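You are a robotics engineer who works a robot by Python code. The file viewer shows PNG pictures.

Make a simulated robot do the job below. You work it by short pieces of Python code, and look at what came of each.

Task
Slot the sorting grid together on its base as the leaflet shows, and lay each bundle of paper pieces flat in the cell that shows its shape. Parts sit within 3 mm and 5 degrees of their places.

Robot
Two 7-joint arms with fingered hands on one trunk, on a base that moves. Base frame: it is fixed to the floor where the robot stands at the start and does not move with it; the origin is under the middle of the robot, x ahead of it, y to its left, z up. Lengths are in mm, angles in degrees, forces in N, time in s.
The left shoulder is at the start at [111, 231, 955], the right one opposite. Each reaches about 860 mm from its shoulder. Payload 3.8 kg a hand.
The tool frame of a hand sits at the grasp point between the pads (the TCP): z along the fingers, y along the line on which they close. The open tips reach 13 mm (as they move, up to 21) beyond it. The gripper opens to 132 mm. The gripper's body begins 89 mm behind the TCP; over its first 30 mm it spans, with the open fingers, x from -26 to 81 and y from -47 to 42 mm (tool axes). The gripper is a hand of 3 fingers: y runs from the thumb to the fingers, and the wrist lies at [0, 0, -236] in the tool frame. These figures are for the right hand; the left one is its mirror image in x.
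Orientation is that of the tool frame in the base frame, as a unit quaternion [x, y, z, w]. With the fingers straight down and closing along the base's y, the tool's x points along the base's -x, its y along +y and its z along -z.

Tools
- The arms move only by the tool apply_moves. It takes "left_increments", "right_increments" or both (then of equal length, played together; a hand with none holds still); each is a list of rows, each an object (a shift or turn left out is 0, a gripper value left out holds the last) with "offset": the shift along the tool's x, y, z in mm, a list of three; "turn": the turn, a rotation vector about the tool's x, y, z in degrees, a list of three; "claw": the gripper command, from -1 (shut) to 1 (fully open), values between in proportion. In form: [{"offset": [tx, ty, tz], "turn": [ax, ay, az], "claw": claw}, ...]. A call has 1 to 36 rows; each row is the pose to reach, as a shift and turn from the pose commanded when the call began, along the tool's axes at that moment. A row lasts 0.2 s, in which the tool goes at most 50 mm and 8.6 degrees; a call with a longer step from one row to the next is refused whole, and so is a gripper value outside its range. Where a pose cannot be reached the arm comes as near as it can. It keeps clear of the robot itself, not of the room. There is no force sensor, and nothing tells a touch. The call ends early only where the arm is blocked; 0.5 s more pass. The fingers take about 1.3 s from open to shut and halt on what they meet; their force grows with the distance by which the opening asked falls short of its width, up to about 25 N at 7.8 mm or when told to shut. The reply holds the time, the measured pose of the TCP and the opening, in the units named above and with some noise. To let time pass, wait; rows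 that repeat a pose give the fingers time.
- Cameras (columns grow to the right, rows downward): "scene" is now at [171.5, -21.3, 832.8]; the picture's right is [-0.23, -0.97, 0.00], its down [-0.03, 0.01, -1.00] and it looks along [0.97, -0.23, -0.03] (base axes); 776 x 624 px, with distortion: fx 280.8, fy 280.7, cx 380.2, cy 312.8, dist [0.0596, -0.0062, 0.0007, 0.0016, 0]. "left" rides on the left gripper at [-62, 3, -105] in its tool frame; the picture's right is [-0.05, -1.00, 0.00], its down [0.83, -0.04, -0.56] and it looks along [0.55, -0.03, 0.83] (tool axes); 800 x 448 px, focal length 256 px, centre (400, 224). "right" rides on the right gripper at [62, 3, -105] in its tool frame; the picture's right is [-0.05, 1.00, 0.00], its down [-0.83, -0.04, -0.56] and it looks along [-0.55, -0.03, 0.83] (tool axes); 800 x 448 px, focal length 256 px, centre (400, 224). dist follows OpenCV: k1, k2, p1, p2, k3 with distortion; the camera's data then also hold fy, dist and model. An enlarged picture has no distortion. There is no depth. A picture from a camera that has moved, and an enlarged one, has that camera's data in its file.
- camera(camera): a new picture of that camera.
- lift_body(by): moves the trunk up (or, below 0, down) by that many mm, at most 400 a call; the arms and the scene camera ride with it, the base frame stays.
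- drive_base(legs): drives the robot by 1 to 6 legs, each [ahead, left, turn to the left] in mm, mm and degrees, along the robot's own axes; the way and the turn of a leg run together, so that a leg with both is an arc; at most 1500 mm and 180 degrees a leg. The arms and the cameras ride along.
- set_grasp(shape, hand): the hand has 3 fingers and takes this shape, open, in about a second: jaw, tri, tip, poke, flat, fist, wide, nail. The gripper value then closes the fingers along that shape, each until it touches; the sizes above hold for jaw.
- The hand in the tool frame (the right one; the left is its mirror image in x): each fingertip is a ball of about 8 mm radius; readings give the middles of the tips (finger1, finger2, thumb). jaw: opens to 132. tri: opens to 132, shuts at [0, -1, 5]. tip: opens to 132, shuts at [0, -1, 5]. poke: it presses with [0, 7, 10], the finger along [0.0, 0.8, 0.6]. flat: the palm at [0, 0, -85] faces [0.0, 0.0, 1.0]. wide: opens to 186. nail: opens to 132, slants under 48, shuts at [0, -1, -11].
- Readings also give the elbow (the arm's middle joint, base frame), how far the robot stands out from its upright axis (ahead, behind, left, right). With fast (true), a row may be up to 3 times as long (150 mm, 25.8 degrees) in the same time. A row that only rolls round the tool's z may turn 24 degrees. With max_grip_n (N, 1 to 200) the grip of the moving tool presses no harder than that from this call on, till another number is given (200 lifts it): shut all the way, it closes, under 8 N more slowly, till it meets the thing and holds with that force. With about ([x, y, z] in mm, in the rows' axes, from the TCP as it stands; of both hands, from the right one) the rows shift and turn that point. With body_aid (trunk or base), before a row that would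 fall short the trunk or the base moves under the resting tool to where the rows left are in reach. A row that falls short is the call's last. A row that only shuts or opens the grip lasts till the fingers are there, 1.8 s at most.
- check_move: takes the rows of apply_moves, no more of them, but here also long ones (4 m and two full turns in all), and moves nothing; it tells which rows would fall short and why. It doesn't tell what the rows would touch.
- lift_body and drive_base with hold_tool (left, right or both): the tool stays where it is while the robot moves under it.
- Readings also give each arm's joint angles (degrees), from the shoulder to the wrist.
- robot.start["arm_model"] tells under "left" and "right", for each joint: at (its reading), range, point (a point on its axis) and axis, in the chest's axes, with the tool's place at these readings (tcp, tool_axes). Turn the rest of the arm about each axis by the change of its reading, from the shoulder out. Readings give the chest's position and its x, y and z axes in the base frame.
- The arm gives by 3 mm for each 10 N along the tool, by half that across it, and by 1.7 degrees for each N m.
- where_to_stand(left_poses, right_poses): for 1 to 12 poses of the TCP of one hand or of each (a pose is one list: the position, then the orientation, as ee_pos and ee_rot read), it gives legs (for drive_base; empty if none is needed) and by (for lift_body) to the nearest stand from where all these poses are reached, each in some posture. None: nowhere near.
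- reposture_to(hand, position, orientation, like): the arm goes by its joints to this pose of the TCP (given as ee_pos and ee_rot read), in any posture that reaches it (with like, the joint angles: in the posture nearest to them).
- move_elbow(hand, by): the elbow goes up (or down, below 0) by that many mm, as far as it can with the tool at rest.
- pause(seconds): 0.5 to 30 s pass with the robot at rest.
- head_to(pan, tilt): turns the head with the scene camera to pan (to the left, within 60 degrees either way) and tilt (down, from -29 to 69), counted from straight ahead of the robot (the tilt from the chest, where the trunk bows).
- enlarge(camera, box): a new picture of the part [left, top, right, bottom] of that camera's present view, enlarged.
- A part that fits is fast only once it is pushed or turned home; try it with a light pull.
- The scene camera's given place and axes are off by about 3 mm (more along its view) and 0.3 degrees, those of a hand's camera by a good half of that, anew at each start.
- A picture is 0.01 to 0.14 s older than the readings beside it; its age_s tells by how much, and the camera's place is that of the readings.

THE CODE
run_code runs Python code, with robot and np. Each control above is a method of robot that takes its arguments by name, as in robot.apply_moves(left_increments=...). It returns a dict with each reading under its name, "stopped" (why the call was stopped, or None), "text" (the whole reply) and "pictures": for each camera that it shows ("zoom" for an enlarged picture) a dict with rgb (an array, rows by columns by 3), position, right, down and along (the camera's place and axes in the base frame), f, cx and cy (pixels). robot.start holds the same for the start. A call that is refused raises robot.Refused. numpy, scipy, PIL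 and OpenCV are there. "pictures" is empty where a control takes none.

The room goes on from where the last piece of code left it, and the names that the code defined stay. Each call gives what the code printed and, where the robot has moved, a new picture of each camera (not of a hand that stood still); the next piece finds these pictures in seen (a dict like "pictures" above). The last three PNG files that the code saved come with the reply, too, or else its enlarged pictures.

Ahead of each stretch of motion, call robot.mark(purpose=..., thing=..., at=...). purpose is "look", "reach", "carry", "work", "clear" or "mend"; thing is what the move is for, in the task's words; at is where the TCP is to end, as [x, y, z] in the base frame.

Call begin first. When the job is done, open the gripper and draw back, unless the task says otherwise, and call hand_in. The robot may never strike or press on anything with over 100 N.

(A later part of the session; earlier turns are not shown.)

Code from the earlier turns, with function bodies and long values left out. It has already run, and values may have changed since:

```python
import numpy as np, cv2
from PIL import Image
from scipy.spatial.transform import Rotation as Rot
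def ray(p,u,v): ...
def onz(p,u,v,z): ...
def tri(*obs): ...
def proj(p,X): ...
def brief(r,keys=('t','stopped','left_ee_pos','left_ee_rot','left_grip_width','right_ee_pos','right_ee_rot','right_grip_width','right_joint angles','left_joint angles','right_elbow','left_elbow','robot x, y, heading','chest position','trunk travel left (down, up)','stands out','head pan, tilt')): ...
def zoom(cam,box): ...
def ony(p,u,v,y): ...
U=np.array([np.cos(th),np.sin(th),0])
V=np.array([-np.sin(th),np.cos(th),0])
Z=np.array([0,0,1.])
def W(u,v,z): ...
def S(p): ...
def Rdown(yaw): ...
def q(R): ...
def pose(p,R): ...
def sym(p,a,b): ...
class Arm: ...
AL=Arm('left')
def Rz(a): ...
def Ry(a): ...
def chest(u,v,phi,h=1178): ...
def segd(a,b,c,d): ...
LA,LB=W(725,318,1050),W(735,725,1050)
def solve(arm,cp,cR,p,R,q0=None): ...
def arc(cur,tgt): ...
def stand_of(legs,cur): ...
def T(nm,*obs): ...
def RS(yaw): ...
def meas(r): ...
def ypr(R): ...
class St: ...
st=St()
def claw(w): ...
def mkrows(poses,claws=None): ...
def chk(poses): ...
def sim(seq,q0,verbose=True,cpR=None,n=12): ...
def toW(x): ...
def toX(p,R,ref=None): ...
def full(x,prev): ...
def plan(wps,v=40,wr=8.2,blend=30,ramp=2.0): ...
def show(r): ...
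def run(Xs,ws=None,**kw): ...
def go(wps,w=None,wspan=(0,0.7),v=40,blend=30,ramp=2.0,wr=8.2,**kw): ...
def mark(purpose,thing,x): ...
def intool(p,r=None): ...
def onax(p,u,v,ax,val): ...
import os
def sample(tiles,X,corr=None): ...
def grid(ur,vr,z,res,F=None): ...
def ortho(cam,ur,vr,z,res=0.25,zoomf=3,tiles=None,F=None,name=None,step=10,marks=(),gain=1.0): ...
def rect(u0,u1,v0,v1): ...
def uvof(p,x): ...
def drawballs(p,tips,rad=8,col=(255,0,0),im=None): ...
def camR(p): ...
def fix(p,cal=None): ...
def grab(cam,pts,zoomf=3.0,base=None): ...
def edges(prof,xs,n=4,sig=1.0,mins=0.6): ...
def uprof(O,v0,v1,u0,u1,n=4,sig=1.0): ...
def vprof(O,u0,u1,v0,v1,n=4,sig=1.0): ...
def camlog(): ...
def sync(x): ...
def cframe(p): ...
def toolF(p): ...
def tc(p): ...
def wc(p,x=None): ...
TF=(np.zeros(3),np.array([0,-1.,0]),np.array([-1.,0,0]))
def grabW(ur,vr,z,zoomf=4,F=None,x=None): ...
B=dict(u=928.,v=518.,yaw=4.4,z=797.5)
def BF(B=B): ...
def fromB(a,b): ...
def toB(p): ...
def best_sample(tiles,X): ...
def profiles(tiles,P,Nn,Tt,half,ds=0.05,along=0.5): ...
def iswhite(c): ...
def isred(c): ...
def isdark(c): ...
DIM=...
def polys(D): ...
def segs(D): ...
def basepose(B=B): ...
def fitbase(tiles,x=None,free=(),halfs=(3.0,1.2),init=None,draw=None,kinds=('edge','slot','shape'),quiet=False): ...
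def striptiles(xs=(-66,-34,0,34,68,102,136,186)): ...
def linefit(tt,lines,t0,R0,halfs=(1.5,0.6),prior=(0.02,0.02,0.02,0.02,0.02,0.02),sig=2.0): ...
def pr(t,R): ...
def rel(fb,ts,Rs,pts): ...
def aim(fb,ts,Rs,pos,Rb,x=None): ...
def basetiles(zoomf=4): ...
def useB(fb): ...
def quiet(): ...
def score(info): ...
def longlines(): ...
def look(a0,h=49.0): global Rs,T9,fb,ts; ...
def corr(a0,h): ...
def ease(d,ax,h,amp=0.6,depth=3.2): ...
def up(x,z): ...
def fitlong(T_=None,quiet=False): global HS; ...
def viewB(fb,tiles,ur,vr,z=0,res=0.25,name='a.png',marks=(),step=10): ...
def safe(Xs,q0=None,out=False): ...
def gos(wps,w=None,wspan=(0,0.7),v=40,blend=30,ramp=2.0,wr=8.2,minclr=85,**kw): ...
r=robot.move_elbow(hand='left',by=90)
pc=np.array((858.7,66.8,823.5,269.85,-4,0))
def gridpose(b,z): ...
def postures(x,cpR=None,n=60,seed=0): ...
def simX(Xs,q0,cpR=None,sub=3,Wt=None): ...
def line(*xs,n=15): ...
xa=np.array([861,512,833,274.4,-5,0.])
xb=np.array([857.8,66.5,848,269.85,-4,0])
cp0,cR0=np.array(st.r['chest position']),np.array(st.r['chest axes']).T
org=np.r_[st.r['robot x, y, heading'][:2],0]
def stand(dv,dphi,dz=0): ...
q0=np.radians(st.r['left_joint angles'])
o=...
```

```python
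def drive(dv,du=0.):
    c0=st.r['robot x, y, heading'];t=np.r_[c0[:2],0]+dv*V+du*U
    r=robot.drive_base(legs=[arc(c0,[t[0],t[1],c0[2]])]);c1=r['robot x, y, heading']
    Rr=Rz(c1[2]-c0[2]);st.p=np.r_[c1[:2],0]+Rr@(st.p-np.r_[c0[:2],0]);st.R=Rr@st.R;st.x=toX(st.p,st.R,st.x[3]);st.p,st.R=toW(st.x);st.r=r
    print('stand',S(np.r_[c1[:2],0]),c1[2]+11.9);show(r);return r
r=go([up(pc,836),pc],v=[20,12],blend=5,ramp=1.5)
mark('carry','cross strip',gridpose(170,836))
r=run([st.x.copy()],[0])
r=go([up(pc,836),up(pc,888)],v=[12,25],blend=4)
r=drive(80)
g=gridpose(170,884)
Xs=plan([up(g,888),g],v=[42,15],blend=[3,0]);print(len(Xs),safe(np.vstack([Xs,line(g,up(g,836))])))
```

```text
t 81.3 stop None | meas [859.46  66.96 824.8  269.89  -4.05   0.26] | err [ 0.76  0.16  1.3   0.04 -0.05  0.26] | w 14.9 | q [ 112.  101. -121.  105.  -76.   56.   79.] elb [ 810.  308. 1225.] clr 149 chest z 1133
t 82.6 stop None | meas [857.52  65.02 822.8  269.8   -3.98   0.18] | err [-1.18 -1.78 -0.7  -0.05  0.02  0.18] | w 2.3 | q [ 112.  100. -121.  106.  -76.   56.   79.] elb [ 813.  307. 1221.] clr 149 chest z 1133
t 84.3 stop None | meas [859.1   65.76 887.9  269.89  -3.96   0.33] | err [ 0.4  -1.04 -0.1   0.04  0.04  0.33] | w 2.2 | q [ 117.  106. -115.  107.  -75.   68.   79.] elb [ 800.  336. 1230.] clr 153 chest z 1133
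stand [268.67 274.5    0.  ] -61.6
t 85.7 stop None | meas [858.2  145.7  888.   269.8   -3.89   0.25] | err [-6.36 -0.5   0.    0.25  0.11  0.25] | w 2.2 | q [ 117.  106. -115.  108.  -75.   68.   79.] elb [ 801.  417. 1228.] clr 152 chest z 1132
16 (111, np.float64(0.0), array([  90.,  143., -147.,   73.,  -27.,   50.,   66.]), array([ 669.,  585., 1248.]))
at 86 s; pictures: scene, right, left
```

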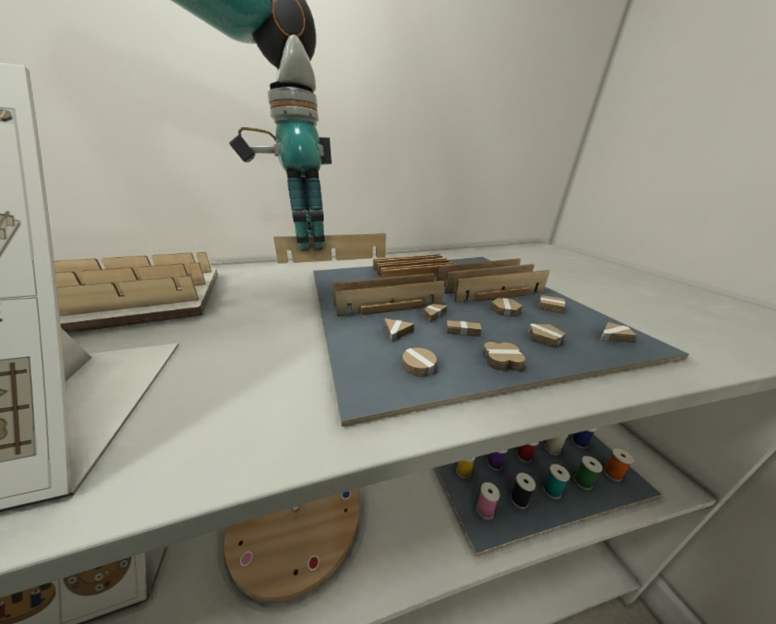

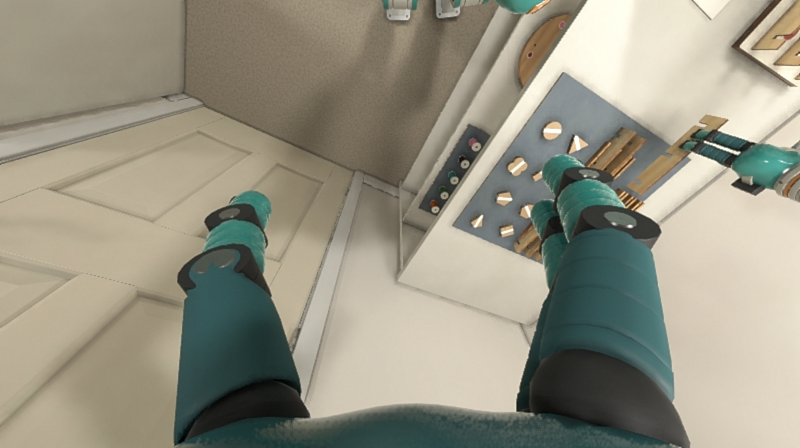

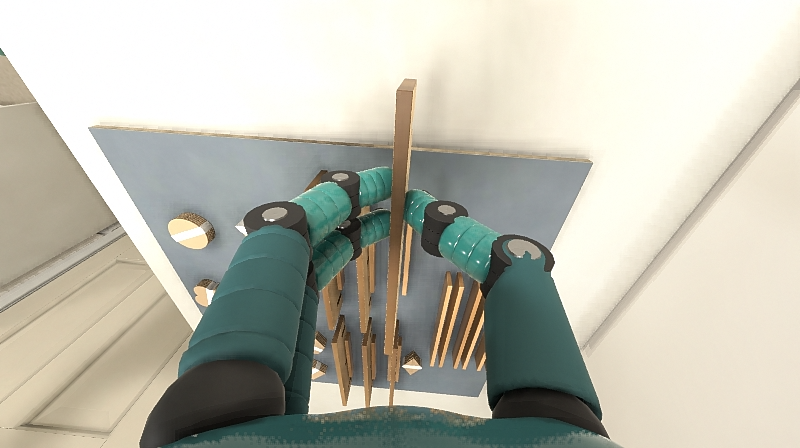

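```python
sync([858.1,146.7,888,269.8,-4,0])
g=gridpose(170,884)
r=gos([up(g,888),g],v=[42,15],blend=[3,0])
T9=basetiles();fb=fitbase(T9,halfs=(5,3,1.2))
O=viewB(fb,T9,(-115,100),(-10,215),marks=list(polys(DIM).values()),name='a.png')
def crosstiles():
    base=robot.camera(camera='left')['pictures']['left'];T_=[base]
    for box in ([340,55,474,130],[335,115,469,190],[330,225,464,300],[325,295,459,370]):T_.append(zoom('left',box))
    return T_
TS=crosstiles();O=ortho('left',(-8,8),(-135,70),5,res=0.15,tiles=[tc(t) for t in TS],F=TF,name='o1.png')
Image.fromarray(TS[1]['rgb']).save('b.png')
print(vprof(O,-1.5,1.5,-135,70,5))
```

```text
t 89.2 stop None | meas [881.73 685.34 882.8  364.23  -4.1    0.5 ] | err [-0.34 -0.96 -1.2  -0.27 -0.1   0.3 ] | w 0.0 | q [  66.  136. -142.   76.   -1.   51.   50.] elb [ 695.  539. 1290.] clr 148 chest z 1134
base fit n 467 mad 0.024 | centre [930.17 519.65 800.06] yaw 4.743 tilt [-0.5  0. ] {} {'diamond': 54, 'edge': 151, 'rect': 94, 'slot': 23, 'trap': 90, 'tri': 55}
[(-36.02, 66.6), (-32.74, 39.0), (22.74, 38.9), (47.68, 40.2), (62.31, 50.7)]
at 89 s; pictures: scene, left, a.png, o1.png, b.png
```

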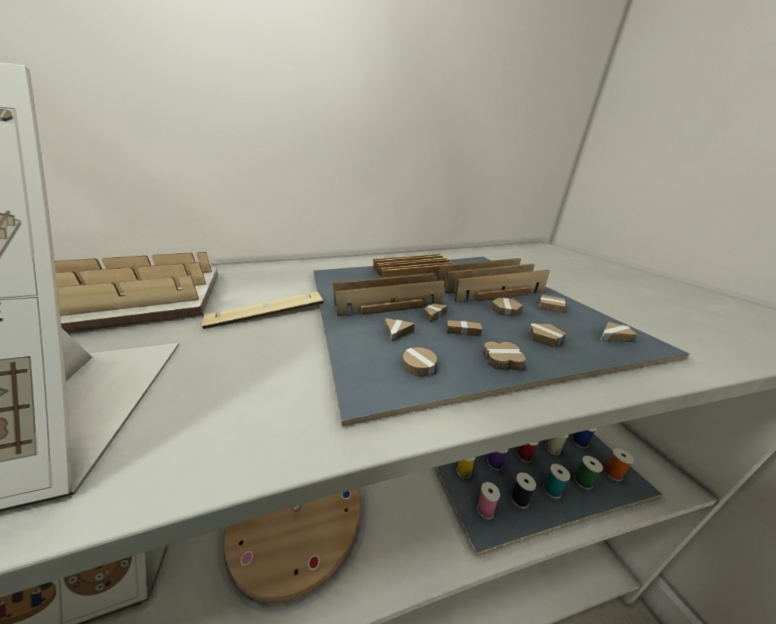

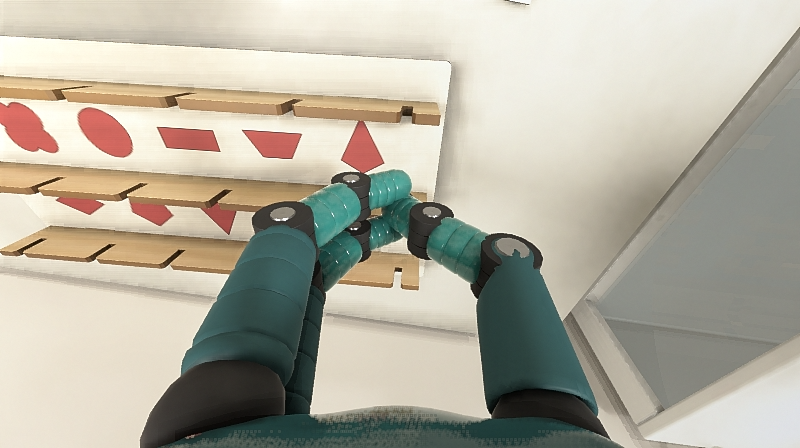

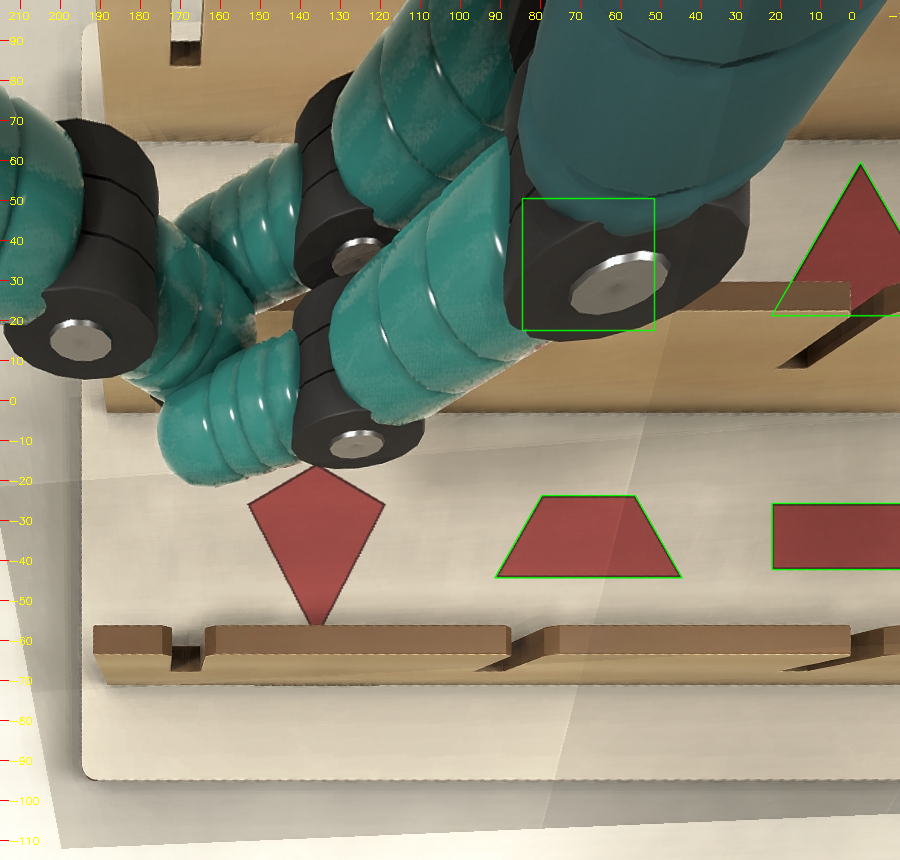

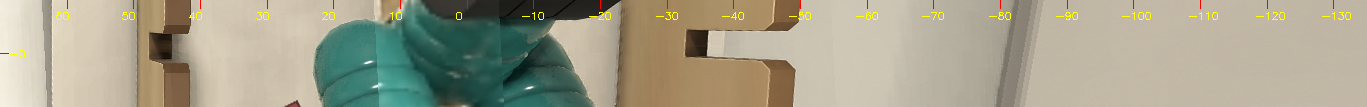

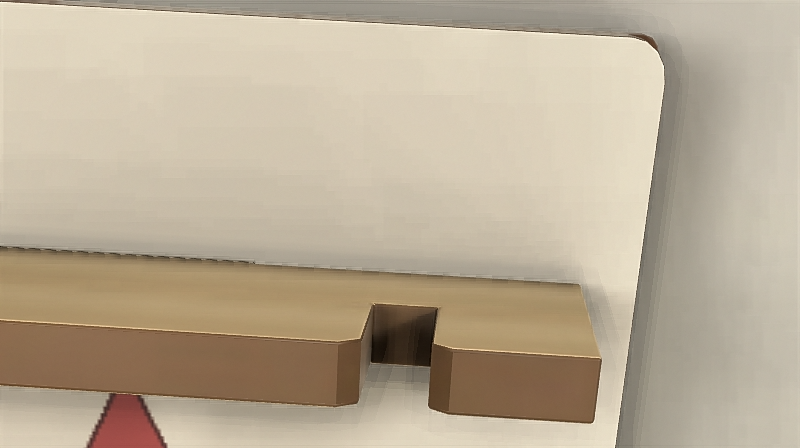

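```python
P14=dict(seen);T14=T9;fb14=fb
print(r['text'])
Z14a=zoom('scene',[190,250,335,350]);Z14b=zoom('scene',[50,240,230,340])
Z14c=zoom('right',[640,20,800,140])
print(sorted(os.listdir('.'))[-12:])
```

```text
t: 89.2
left_ee_pos: [1004.1, 488.8, 882.8]
left_ee_rot: [0.997, -0.067, 0.002, 0.036]
left_grip_width: 0.0
left_shape: jaw
left_fingertips: [[-12.5, 1.6, 2.8], [12.4, 1.8, 3.2], [-0.6, 0.4, -0.2]]
left_joint angles: [65.6, 136.1, -141.5, 75.9, -0.9, 51.2, 50.2]
left_elbow: [791.0, 384.3, 1290.1]
right_ee_pos: [283.7, -89.8, 1281.1]
right_ee_rot: [0.597, 0.802, 0.001, 0.003]
right_grip_width: 132.0
right_shape: jaw
right_fingertips: [[12.6, 74.4, 5.2], [-11.6, 72.9, 4.8], [-0.3, -74.7, 4.1]]
right_joint angles: [147.1, 63.7, -61.1, 102.4, 141.4, -115.0, -0.2]
right_elbow: [31.9, -146.0, 1370.4]
left joints allow a turn about the tool's z of: [240.0, -140.0]
trunk travel left (down, up): [-430.0, 52.0]
robot x, y, heading: [319.6, 213.5, -73.5]
stands out: [341.0, 280.0, 795.0, 446.0]
chest position: [319.8, 192.5, 1133.9]
chest axes: [[0.2703, -0.9049, -0.3287], [0.9582, 0.2862, 0.0], [0.094, -0.3149, 0.9444]]
head pan, tilt: [45.7, 28.0]
['.new', '.shown', 'a.png', 'after.png', 'b.png', 'before.png', 'c.png', 'now.json', 'o1.png', 'pics', 'printed.txt', 'z.png']
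at 89 s; pictures: 612_zoom.png, 613_zoom.png, 614_zoom.png
```

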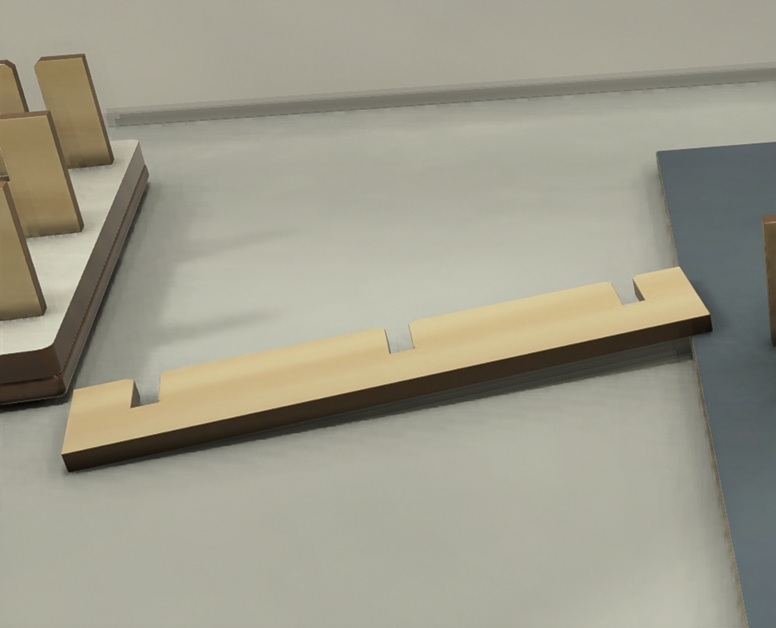

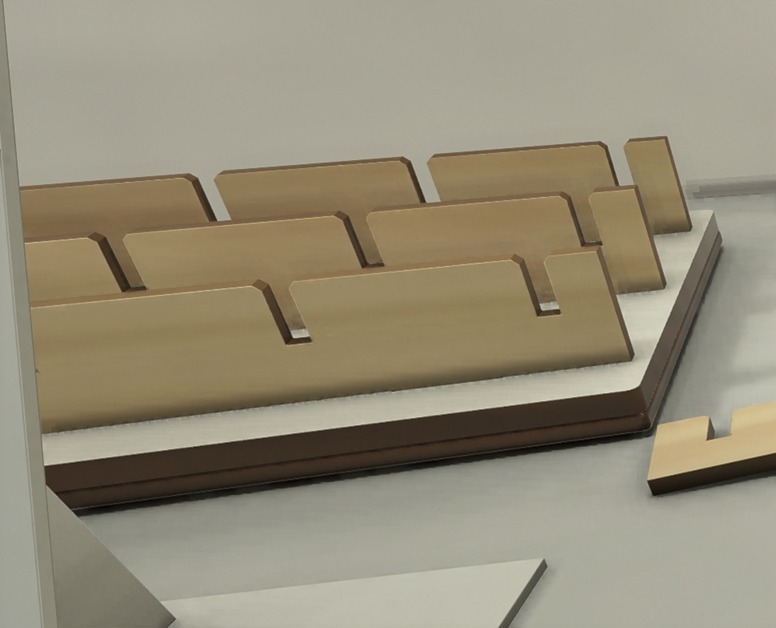

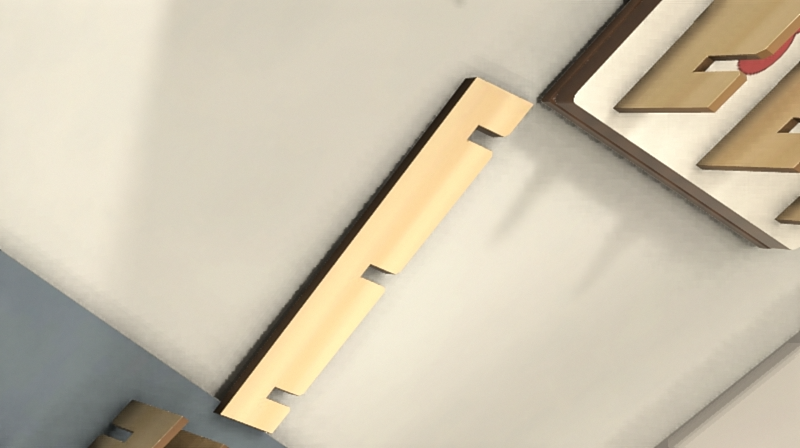

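```python
for nm,a,b in (('near L',(62,455),(476,78)),('far L',(73,389),(533,103)),('near R',(711,316),(220,413)),('far R',(680,267),(272,434)),('base corner',(52,345),(575,98))):T(nm,(Z14a,*a),(Z14c,*b))
for nm,a,z_ in (('near L',(62,455),789),('far L',(73,389),789),('near R',(711,316),796),('far R',(680,267),796),('base corner',(52,345),803)):print(nm,S(onz(Z14a,*a,z_)))
print('true base corner',fromB(-95,-195))
fs=sorted(os.listdir('pics'));print([f for f in fs if 'zoom' not in f][-12:])
```

```text
near L [794.55 299.13 798.66] [2.16, 2.16]
far L [830.4  304.62 800.01] [1.95, 1.95]
near R [825.17 133.15 801.81] [1.55, 1.55]
far R [865.13 138.8  801.43] [1.76, 1.76]
base corner [836.41 308.96 811.13] [1.28, 1.28]
near L [813.96 308.46 789.  ]
far L [854.67 315.07 789.  ]
near R [839.25 133.81 796.  ]
far R [879.74 139.89 796.  ]
base corner [855.6  317.02 803.  ]
true base corner [849.89 317.65]
['593_scene.json', '593_scene.png', '596_left.json', '596_left.png', '606_left.json', '606_left.png', '611_left.json', '611_left.png', '611_right.json', '611_right.png', '611_scene.json', '611_scene.png']
at 89 s; pictures: none, as the robot has not moved
```

```python
import json
L_=[f for f in fs if 'zoom' not in f and f.endswith('left.png')][-6:];print(L_)
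ims=[np.array(Image.open('pics/'+f).convert('RGB')) for f in L_]
Image.fromarray(np.vstack([np.hstack([cv2.resize(im[60:260,310:490],None,fx=2.5,fy=2.5,interpolation=cv2.INTER_CUBIC) for im in ims[k:k+3]]) for k in (0,3)])).save('a.png')
S_=[f for f in fs if 'zoom' not in f and f.endswith('scene.png')][-4:];print(S_)
ims=[np.array(Image.open('pics/'+f).convert('RGB')) for f in S_]
Image.fromarray(np.vstack([np.hstack([cv2.resize(im[200:290,260:400],None,fx=5,fy=5,interpolation=cv2.INTER_CUBIC) for im in ims[k:k+2]]) for k in (0,2)])).save('b.png')
```

```text
['583_left.png', '588_left.png', '593_left.png', '596_left.png', '606_left.png', '611_left.png']
['583_scene.png', '588_scene.png', '593_scene.png', '611_scene.png']
at 89 s; pictures: a.png, b.png
```

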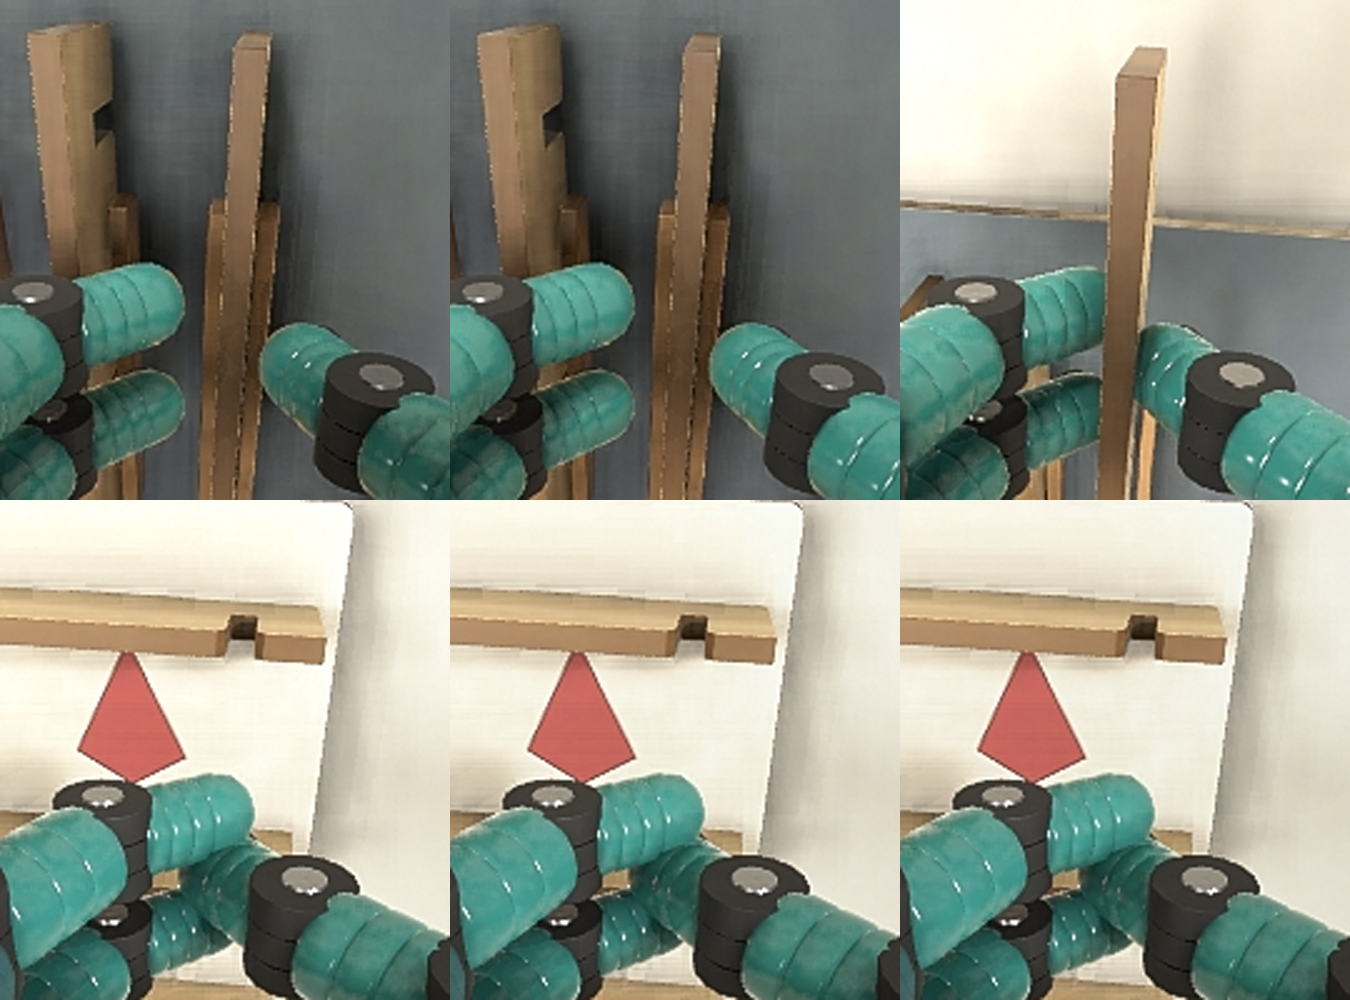

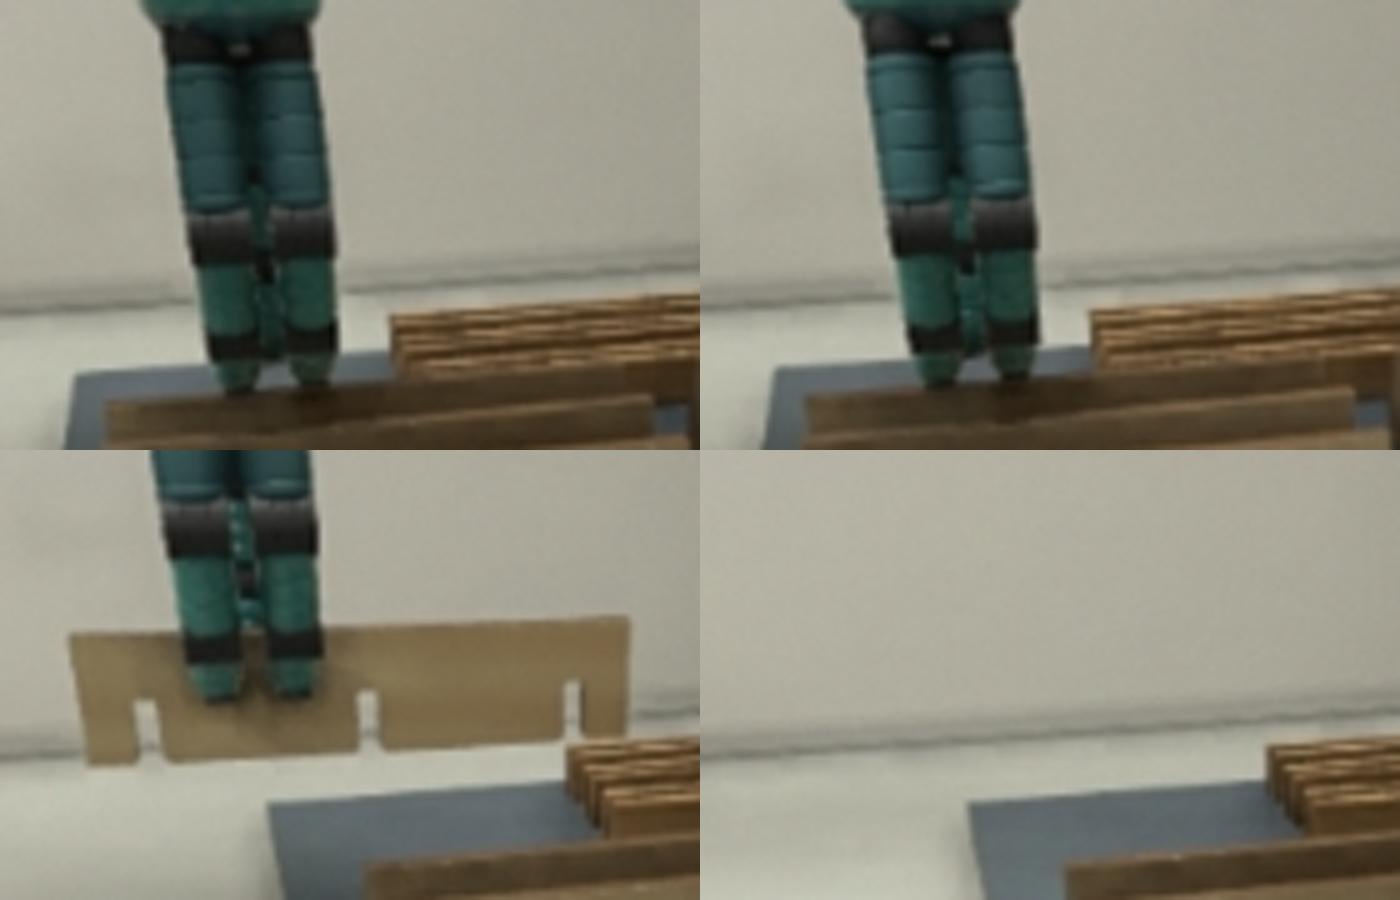

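```python
xs_=st.x.copy();sync([858.1,146.7,888,269.8,-4,0]);g=gridpose(170,884);Xs=plan([up(g,888),g],v=[42,15],blend=[3,0]);sync(xs_)
cp_,cR_=np.array(st.r['chest position']),np.array(st.r['chest axes']).T
qq=np.radians([117,106,-115,108,-75,68,79.]);prev=np.array([858.1,146.7,888,269.8,-4,0])
for x in Xs:
    for xx in np.linspace(prev,x,5)[1:]:
        p,R=toW(xx);qq,ep,er,P=AL.ik(cR_.T@(p-cp_),cR_.T@R,qq,n=20)
    prev=x;print(x[:4].round(),np.degrees(qq).round(),round(ep,1),S(cp_+cR_@P[3]).round())
```

```text
[859. 156. 888. 272.] [ 117.  108. -115.  108.  -75.   69.   80.] 0.0 [ 798.  426. 1229.]
[860. 186. 888. 277.] [ 117.  114. -115.  111.  -77.   70.   83.] 0.0 [ 788.  455. 1225.]
[862. 225. 888. 284.] [ 116.  121. -115.  114.  -78.   71.   86.] 0.0 [ 770.  491. 1220.]
[863. 264. 888. 290.] [ 115.  128. -115.  115.  -79.   72.   88.] 0.0 [ 749.  524. 1215.]
[865. 303. 888. 297.] [ 114.  134. -115.  116.  -80.   72.   89.] 0.0 [ 725.  552. 1211.]
[867. 343. 888. 304.] [ 113.  140. -114.  116.  -80.   73.   90.] 0.0 [ 699.  575. 1208.]
[869. 382. 888. 311.] [ 111.  146. -114.  114.  -80.   73.   90.] 0.0 [ 675.  593. 1206.]
[870. 421. 888. 318.] [  97.  147. -111.  113.  -72.   64.   87.] 0.0 [ 658.  591. 1247.]
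[872. 460. 888. 325.] [  80.  147. -109.  110.  -60.   54.   81.] 0.0 [ 653.  572. 1290.]
[874. 499. 888. 332.] [  71.  147. -110.  106.  -50.   49.   75.] 0.0 [ 652.  558. 1311.]
[875. 538. 888. 339.] [  69.  147. -115.  102.  -42.   47.   71.] 0.0 [ 651.  555. 1315.]
[877. 578. 888. 345.] [  70.  147. -120.   96.  -37.   48.   68.] 0.0 [ 650.  560. 1311.]
[879. 617. 888. 352.] [  73.  147. -126.   89.  -34.   50.   67.] 0.0 [ 649.  567. 1301.]
[881. 656. 888. 359.] [  78.  146. -132.   81.  -30.   53.   67.] 0.0 [ 651.  574. 1289.]
[882. 685. 888. 364.] [  81.  145. -137.   74.  -28.   56.   67.] 0.0 [ 654.  579. 1277.]
[882. 686. 884. 364.] [  82.  145. -138.   74.  -28.   55.   67.] 0.0 [ 655.  580. 1274.]
at 89 s; pictures: none, as the robot has not moved
```

```python
pc=np.array((822.4,66.8,823.5,269.85,-4,0))
x0=st.x.copy()
for via in (None,(930,450,880),(980,450,880),(1000,400,870),(950,450,960),(980,450,950),(900,450,960),(950,300,880),(950,300,950)):
    wps=([np.r_[via,x0[3]+(pc[3]-x0[3])*(x0[1]-via[1])/(x0[1]-pc[1]),-4,0]] if via else [])+[up(pc,875),pc]
    Xs=plan(wps,v=45,blend=[120,20,0][-len(wps):]);print(via,len(Xs),safe(Xs))
```

```text
None 17 (147, np.float64(0.0), array([-46., 143.,  28.,  94., -48.,  44.,  74.]), array([ 773.,  274., 1264.]))
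(930, 450, 880) 18 (37, np.float64(0.0), array([ 46.,  78., -29., 101., -96.,  89.,  92.]), array([ 819.,  365., 1070.]))
(980, 450, 880) 18 (60, np.float64(0.0), array([ 53.,  83., -41., 102., -92.,  82.,  92.]), array([ 824.,  362., 1102.]))
(1000, 400, 870) 18 (71, np.float64(0.0), array([ 58.,  85., -48., 102., -90.,  79.,  92.]), array([ 825.,  360., 1117.]))
(950, 450, 960) 18 (31, np.float64(0.0), array([ 45.,  77., -26., 101., -98.,  91.,  91.]), array([ 817.,  365., 1061.]))
(980, 450, 950) 18 (35, np.float64(0.0), array([ 46.,  77., -28., 101., -97.,  89.,  91.]), array([ 819.,  365., 1067.]))
(900, 450, 960) 18 (154, np.float64(0.0), array([-45., 143.,  27.,  94., -47.,  44.,  74.]), array([ 771.,  272., 1266.]))
(950, 300, 880) 18 (52, np.float64(0.0), array([ 50.,  81., -36., 102., -93.,  85.,  92.]), array([ 822.,  364., 1090.]))
(950, 300, 950) 18 (31, np.float64(0.0), array([ 45.,  77., -26., 101., -98.,  91.,  91.]), array([ 817.,  365., 1062.]))
at 89 s; pictures: none, as the robot has not moved
```

```python
def ikat(x,like,cpR=None):
    cp_,cR_=cpR or (np.array(st.r['chest position']),np.array(st.r['chest axes']).T)
    p,R=toW(full(x,st.x));qq,ep,er,P=AL.ik(cR_.T@(p-cp_),cR_.T@R,np.radians(like),n=80);return np.degrees(qq),ep,er
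def jpath(q0,q1,n=20,verbose=True):
    cp_,cR_=np.array(st.r['chest position']),np.array(st.r['chest axes']).T;out=[]
    for t in np.linspace(0,1,n+1):
        x,R,P,A=AL.fk(np.radians(np.array(q0)*(1-t)+np.array(q1)*t));Pw=cp_+P@cR_.T
        out.append(np.r_[toX(cp_+cR_@x,cR_@R,300),min(segd(Pw[3],Pw[5],LA,LB),segd(Pw[1],Pw[3],LA,LB)),segd(Pw[5],cp_+cR_@x,LA,LB)])
    out=np.array(out)
    if verbose:print(out[::2].round())
    return out
qt,ep,er=ikat(up(pc,875),[112,100,-118,105,-76,62,79]);print(qt,ep)
jpath(st.r['left_joint angles'],qt);
```

```text
[ 116.17   92.37 -114.29  104.23  -72.99   64.65   88.58] 1.8227927856975744e-08
[[880. 685. 883. 364.  -4.   0. 148. 144.]
 [882. 614. 841. 356.  -9.  -6. 142. 171.]
 [880. 543. 812. 347. -13. -10. 140. 198.]
 [875. 475. 793. 337. -17. -13. 141. 219.]
 [868. 409. 784. 327. -20. -14. 144. 232.]
 [861. 347. 783. 316. -21. -14. 147. 234.]
 [854. 288. 788. 306. -21. -12. 142. 226.]
 [847. 231. 801. 296. -20. -10. 141. 224.]
 [840. 176. 819. 287. -16.  -7. 142. 232.]
 [832. 121. 844. 278. -11.  -4. 147. 250.]
 [822.  67. 875. 270.  -4.   0. 153. 274.]]
at 89 s; pictures: none, as the robot has not moved
```

```python
mark('reach','cross strip',pc)
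r=robot.lift_body(by=50);st.r=r
x=toX(*meas(r),st.x[3]);print(x-st.m,r['chest position'],r['chest axes'])
sync(st.x+np.r_[(x-st.m)[:3],0,0,0]);show(r)
x0=st.x.copy()
for via in (None,(930,450,900),(980,450,880),(1000,400,870),(1000,500,870),(950,300,880)):
    wps=([np.r_[via,x0[3]+(pc[3]-x0[3])*(x0[1]-via[1])/(x0[1]-pc[1]),-4,0]] if via else [])+[up(pc,875),pc]
    Xs=plan(wps,v=45,blend=[120,20,0][-len(wps):]);print(via,len(Xs),safe(Xs))
```

```text
[ 0.8  -3.31 48.5   0.45 -0.02 -0.24] [310.6, 226.2, 1183.2] [[0.2836, -0.9499, -0.1311], [0.9582, 0.2861, 0.0], [0.0375, -0.1256, 0.9914]]
t 90.4 stop None | meas [882.53 682.04 931.3  364.68  -4.12   0.26] | err [-0.34 -0.96 -1.2   0.18 -0.12  0.06] | w 0.0 | q [  23.  128. -118.   81.   16.   50.   45.] elb [ 714.  534. 1348.] clr 187 chest z 1183
None 17 (157, np.float64(33.9), array([-66., 147.,  34.,  91., -49.,  38.,  73.]), array([ 759.,  298., 1300.]))
(930, 450, 900) 18 (46, np.float64(0.0), array([  40.,   65.,  -34.,   89., -105.,   89.,   86.]), array([ 791.,  361., 1076.]))
(980, 450, 880) 18 (73, np.float64(0.0), array([ 46.,  70., -45.,  90., -99.,  82.,  87.]), array([ 800.,  359., 1107.]))
(1000, 400, 870) 18 (82, np.float64(0.0), array([ 48.,  71., -50.,  90., -97.,  80.,  88.]), array([ 803.,  358., 1118.]))
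(1000, 500, 870) 18 (87, np.float64(0.0), array([ 50.,  72., -52.,  90., -96.,  79.,  88.]), array([ 804.,  357., 1123.]))
(950, 300, 880) 18 (57, np.float64(0.0), array([  42.,   67.,  -38.,   89., -103.,   86.,   87.]), array([ 795.,  361., 1089.]))
at 90 s; pictures: scene, right, left
```

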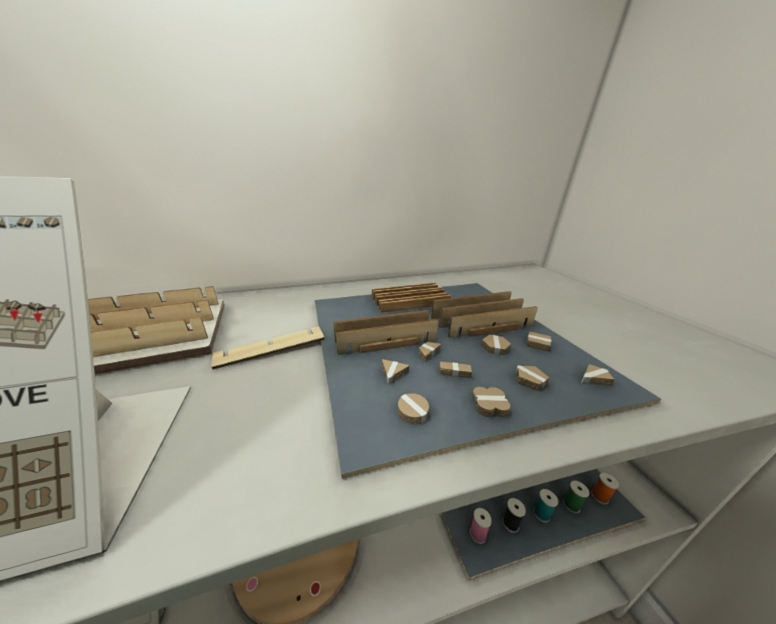

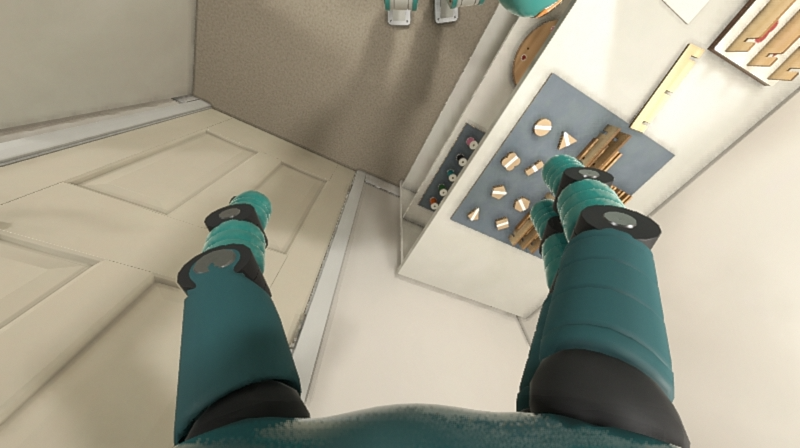

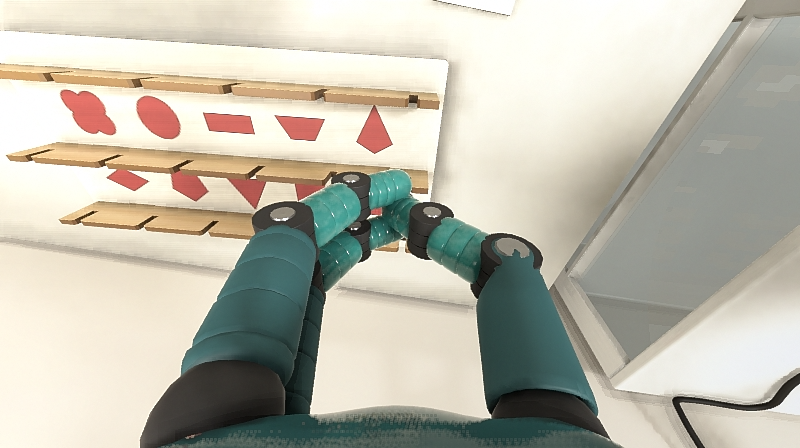

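```python
fb=fitbase(basetiles(),halfs=(6,3,1.2))
for like in ([100,90,-110,95,-76,62,85],[85,85,-95,95,-76,62,85]):
    qt,ep,er=ikat(up(pc,925),like);print(qt,ep)
    o=jpath(st.r['left_joint angles'],qt,verbose=False);print('min z',o[:,2].min(),'clr',o[:,6].min(),o[:,7].min(),'u',o[:,0].min())
    for b in (170,102,-34):
        g=gridpose(b,836);gm=(up(pc,888)+up(g,888))/2
        for du in (0,90):
            o=simX(line(up(pc,925),pc,up(pc,888),gm+[du,0,0,0,0,0],up(g,888),g),np.radians(qt));o2=simX(line(g,up(g,875),up(gm,875)+[du,0,0,0,0,0],up(pc,875),pc),o[0])
            print('  ',b,du,np.degrees(o[0]).round(),o[1:],'back',np.degrees(o2[0]).round(),o2[1:])
quiet()
```

```text
base fit n 590 mad 0.024 | centre [929.38 517.9  800.8 ] yaw 4.309 tilt [-0.14 -0.08] {} {'diamond': 76, 'edge': 194, 'rect': 94, 'slot': 45, 'square': 18, 'trap': 90, 'tri': 73}
[  99.74   82.95 -108.93   95.34  -70.14   65.33   85.47] 1.312725554828511e-05
min z 812.2794119121841 clr 154.23713974348388 147.49829779922925 u 817.6302974936076
   170 0 [ 104.  147. -147.   72.  -60.   55.   86.] (101, np.float64(3.8), array([ 633.,  646., 1235.])) back [  88.   76. -109.   90.  -74.   54.   85.] (101, np.float64(1.8), array([ 804.,  309., 1231.]))
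   170 90 [ 104.  147. -147.   72.  -60.   55.   86.] (101, np.float64(3.8), array([ 633.,  646., 1235.])) back [  94.   74. -120.   90.  -68.   49.   83.] (101, np.float64(1.8), array([ 799.,  295., 1248.]))
   102 0 [ 100.  144. -144.   83.  -64.   51.   99.] (108, np.float64(0.0), array([ 644.,  638., 1249.])) back [  91.   75. -114.   90.  -71.   52.   85.] (109, np.float64(0.0), array([ 802.,  303., 1239.]))
   102 90 [  94.  140. -146.   84.  -55.   46.   95.] (116, np.float64(0.0), array([ 659.,  625., 1267.])) back [  91.   75. -115.   90.  -71.   52.   85.] (118, np.float64(0.0), array([ 801.,  302., 1240.]))
   -34 0 [  93.  131. -137.   98.  -69.   43.  124.] (134, np.float64(0.0), array([ 698.,  592., 1276.])) back [  91.   75. -114.   90.  -72.   52.   85.] (135, np.float64(0.0), array([ 802.,  304., 1238.]))
   -34 90 [  86.  129. -134.   98.  -64.   40.  122.] (138, np.float64(0.0), array([ 705.,  583., 1286.])) back [  91.   75. -114.   90.  -71.   52.   85.] (139, np.float64(0.0), array([ 801.,  303., 1239.]))
[ 89.27  83.96 -94.45  95.48 -74.65  70.36  87.21] 2.46492678219008e-06
min z 819.598960533342 clr 157.71518264472084 147.49829779922925 u 817.1119037517856
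   170 0 [ 104.  147. -147.   72.  -60.   55.   86.] (101, np.float64(3.8), array([ 633.,  646., 1235.])) back [  88.   76. -109.   90.  -74.   54.   85.] (101, np.float64(1.8), array([ 804.,  309., 1231.]))
   170 90 [ 104.  147. -147.   72.  -60.   55.   86.] (101, np.float64(3.8), array([ 633.,  646., 1235.])) back [  94.   74. -120.   90.  -68.   49.   83.] (101, np.float64(1.8), array([ 799.,  295., 1248.]))
   102 0 [  90.  137. -146.   84.  -48.   42.   91.] (121, np.float64(0.0), array([ 670.,  615., 1278.])) back [ 81.  77. -99.  90. -78.  58.  87.] (123, np.float64(0.0), array([ 807.,  321., 1213.]))
   102 90 [  83.  133. -146.   85.  -38.   39.   85.] (127, np.float64(0.0), array([ 684.,  600., 1290.])) back [ 81.  77. -99.  90. -78.  58.  87.] (128, np.float64(0.0), array([ 807.,  320., 1215.]))
   -34 0 [  76.  126. -128.   99.  -58.   36.  119.] (143, np.float64(0.0), array([ 713.,  568., 1298.])) back [ 81.  77. -99.  90. -78.  58.  87.] (144, np.float64(0.0), array([ 807.,  321., 1214.]))
   -34 90 [  70.  125. -124.   99.  -54.   34.  117.] (145, np.float64(0.0), array([ 717.,  561., 1303.])) back [  81.   77. -100.   90.  -78.   58.   87.] (146, np.float64(0.0), array([ 807.,  320., 1215.]))
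at 90 s; pictures: z.png
```

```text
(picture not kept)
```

```python
def repost(x,like):
    x=full(x,st.x);p,R=toW(x);qt,ep,er=ikat(x,like)
    r=robot.reposture_to(hand='left',position=[float(a) for a in p],orientation=[float(a) for a in Rot.from_matrix(R).as_quat()],like=[float(a) for a in qt])
    st.r=r;sync(x);st.m=show(r);print([l for l in r['text'].split('\n') if l.split(':')[0] not in r]);return r
try:
    r=repost(up(pc,928),[92,84,-98,95,-74,68,87])
    r=gos([up(pc,850)],w=15,v=30)
    TS=striptiles();O=ortho('left',(775,840),(-70,135),826.7,res=0.2,tiles=[wc(t) for t in TS],name='o1.png')
    for v_ in (110,90,20,-10,-45):print(v_,uprof(O,v_-4,v_+4,816,828,3))
    print(vprof(O,820.5,823,-70,135,5))
except robot.Refused as e:print('refused',e)
```

```text
t 93.9 stop None | meas [822.59  66.86 927.3  270.04  -4.08  -0.07] | err [ 0.19  0.06 -0.7   0.19 -0.08 -0.07] | w 0.0 | q [ 91.  84. -96.  95. -74.  70.  87.] elb [ 802.  347. 1261.] clr 190 chest z 1181
[]
t 95.3 stop None | meas [821.71  67.18 850.4  270.04  -4.15   0.02] | err [-0.69  0.38  0.4   0.19 -0.15  0.02] | w 14.0 | q [ 83.  79. -98.  92. -77.  61.  87.] elb [ 804.  331. 1228.] clr 166 chest z 1181
110 [(820.86, 47.2), (826.49, 4.9), (827.13, 71.2)]
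90 [(817.36, 23.9), (820.61, 39.4), (826.94, 75.3)]
20 [(820.0, 31.1), (826.33, 58.5), (826.77, 24.9)]
-10 [(819.83, 37.8), (825.68, 13.2), (826.11, 45.4)]
-45 [(819.56, 38.0), (825.81, 66.4), (827.18, 5.4)]
[(-56.14, 45.4), (66.59, 11.4), (118.41, 11.1), (118.79, 11.6), (124.58, 26.3)]
at 95 s; pictures: scene, left, o1.png
```

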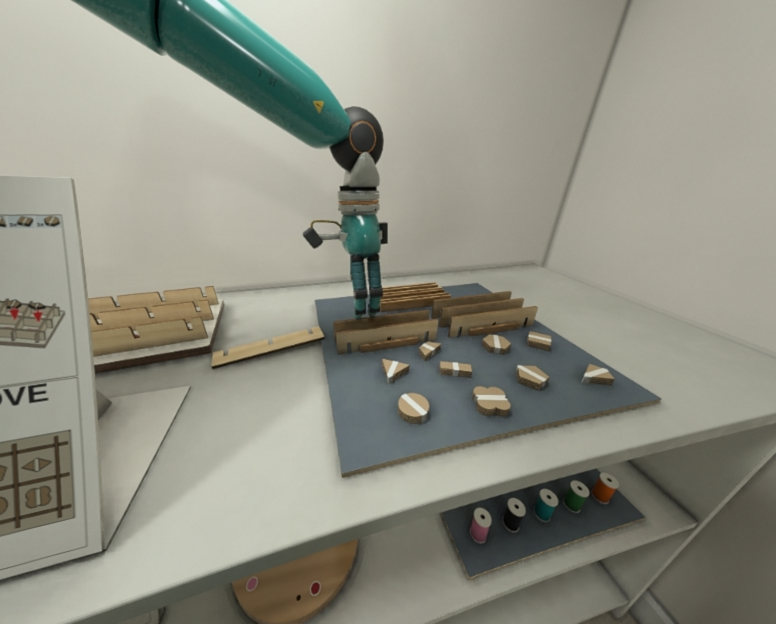

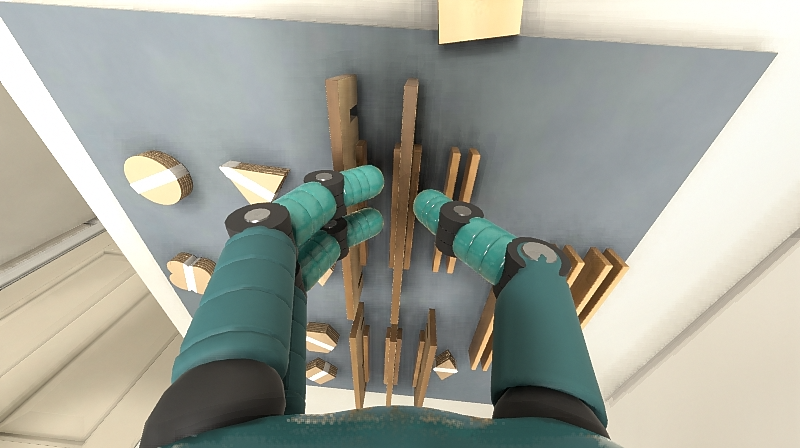

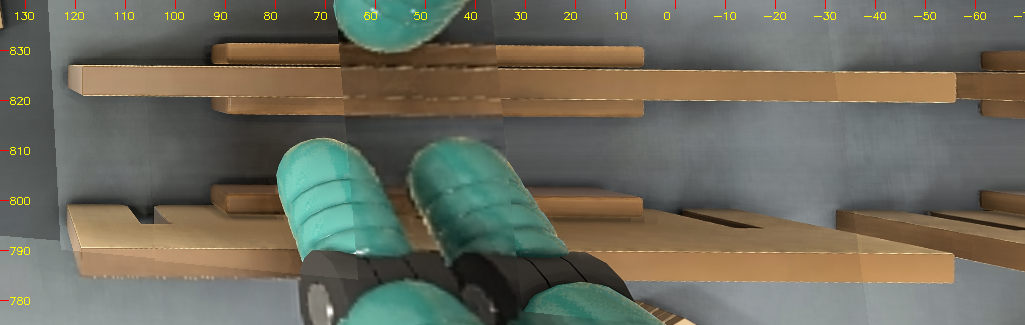

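```python
pc=np.array((823.5,65.2,823.0,269.6,-2.5,0))
r=go([up(pc,836),pc],v=[20,12],blend=5,ramp=1.5)
mark('carry','cross strip',gridpose(170,836))
r=run([st.x.copy()],[0])
r=go([up(pc,836),up(pc,892)],v=[12,25],blend=4)
print(r['left_fingertips'])
TS=crosstiles();O=ortho('left',(-8,8),(-135,70),6,res=0.15,tiles=[tc(t) for t in TS],F=TF,name='o1.png')
Image.fromarray(TS[1]['rgb']).save('b.png')
print(vprof(O,-1.5,1.5,-135,70,5))
for v_ in (45,30,-30,-70,-110):print(v_,uprof(O,v_-3,v_+3,-5,5,3,sig=1.5))
```

```text
t 96.3 stop None | meas [824.42  64.48 826.   269.56  -2.77  -0.03] | err [ 0.92 -0.72  3.   -0.04 -0.27 -0.03] | w 14.3 | q [ 81.  76. -99.  91. -80.  59.  88.] elb [ 806.  321. 1216.] clr 157 chest z 1181
t 97.5 stop None | meas [820.87  64.86 822.7  269.56  -2.54  -0.13] | err [-2.63 -0.34 -0.3  -0.04 -0.04 -0.13] | w 3.2 | q [ 81.  76. -99.  91. -80.  58.  89.] elb [ 805.  320. 1212.] clr 157 chest z 1181
t 99.0 stop None | meas [824.14  64.83 891.7  269.56  -2.54  -0.13] | err [ 0.64 -0.37 -0.3  -0.04 -0.04 -0.13] | w 2.8 | q [ 87.  82. -96.  95. -78.  66.  88.] elb [ 807.  343. 1246.] clr 178 chest z 1181
[[-11.8, 8.9, 4.5], [12.6, 8.2, 4.9], [0.3, -9.0, 3.3]]
[(-130.44, 14.9), (14.09, 12.5), (44.79, 21.7), (53.49, 19.3), (56.8, 27.2)]
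45 [(-2.96, 28.0), (3.09, 24.4), (3.57, 33.4)]
30 [(-3.71, 41.5), (2.98, 36.5), (4.81, 34.4)]
-30 [(-3.42, 25.9), (2.34, 44.0), (2.88, 24.1)]
-70 [(-4.0, 24.0), (1.88, 29.4), (2.47, 39.7)]
-110 [(-4.35, 22.4), (1.4, 16.6), (2.73, 22.1)]
at 99 s; pictures: scene, left, o1.png, b.png
```

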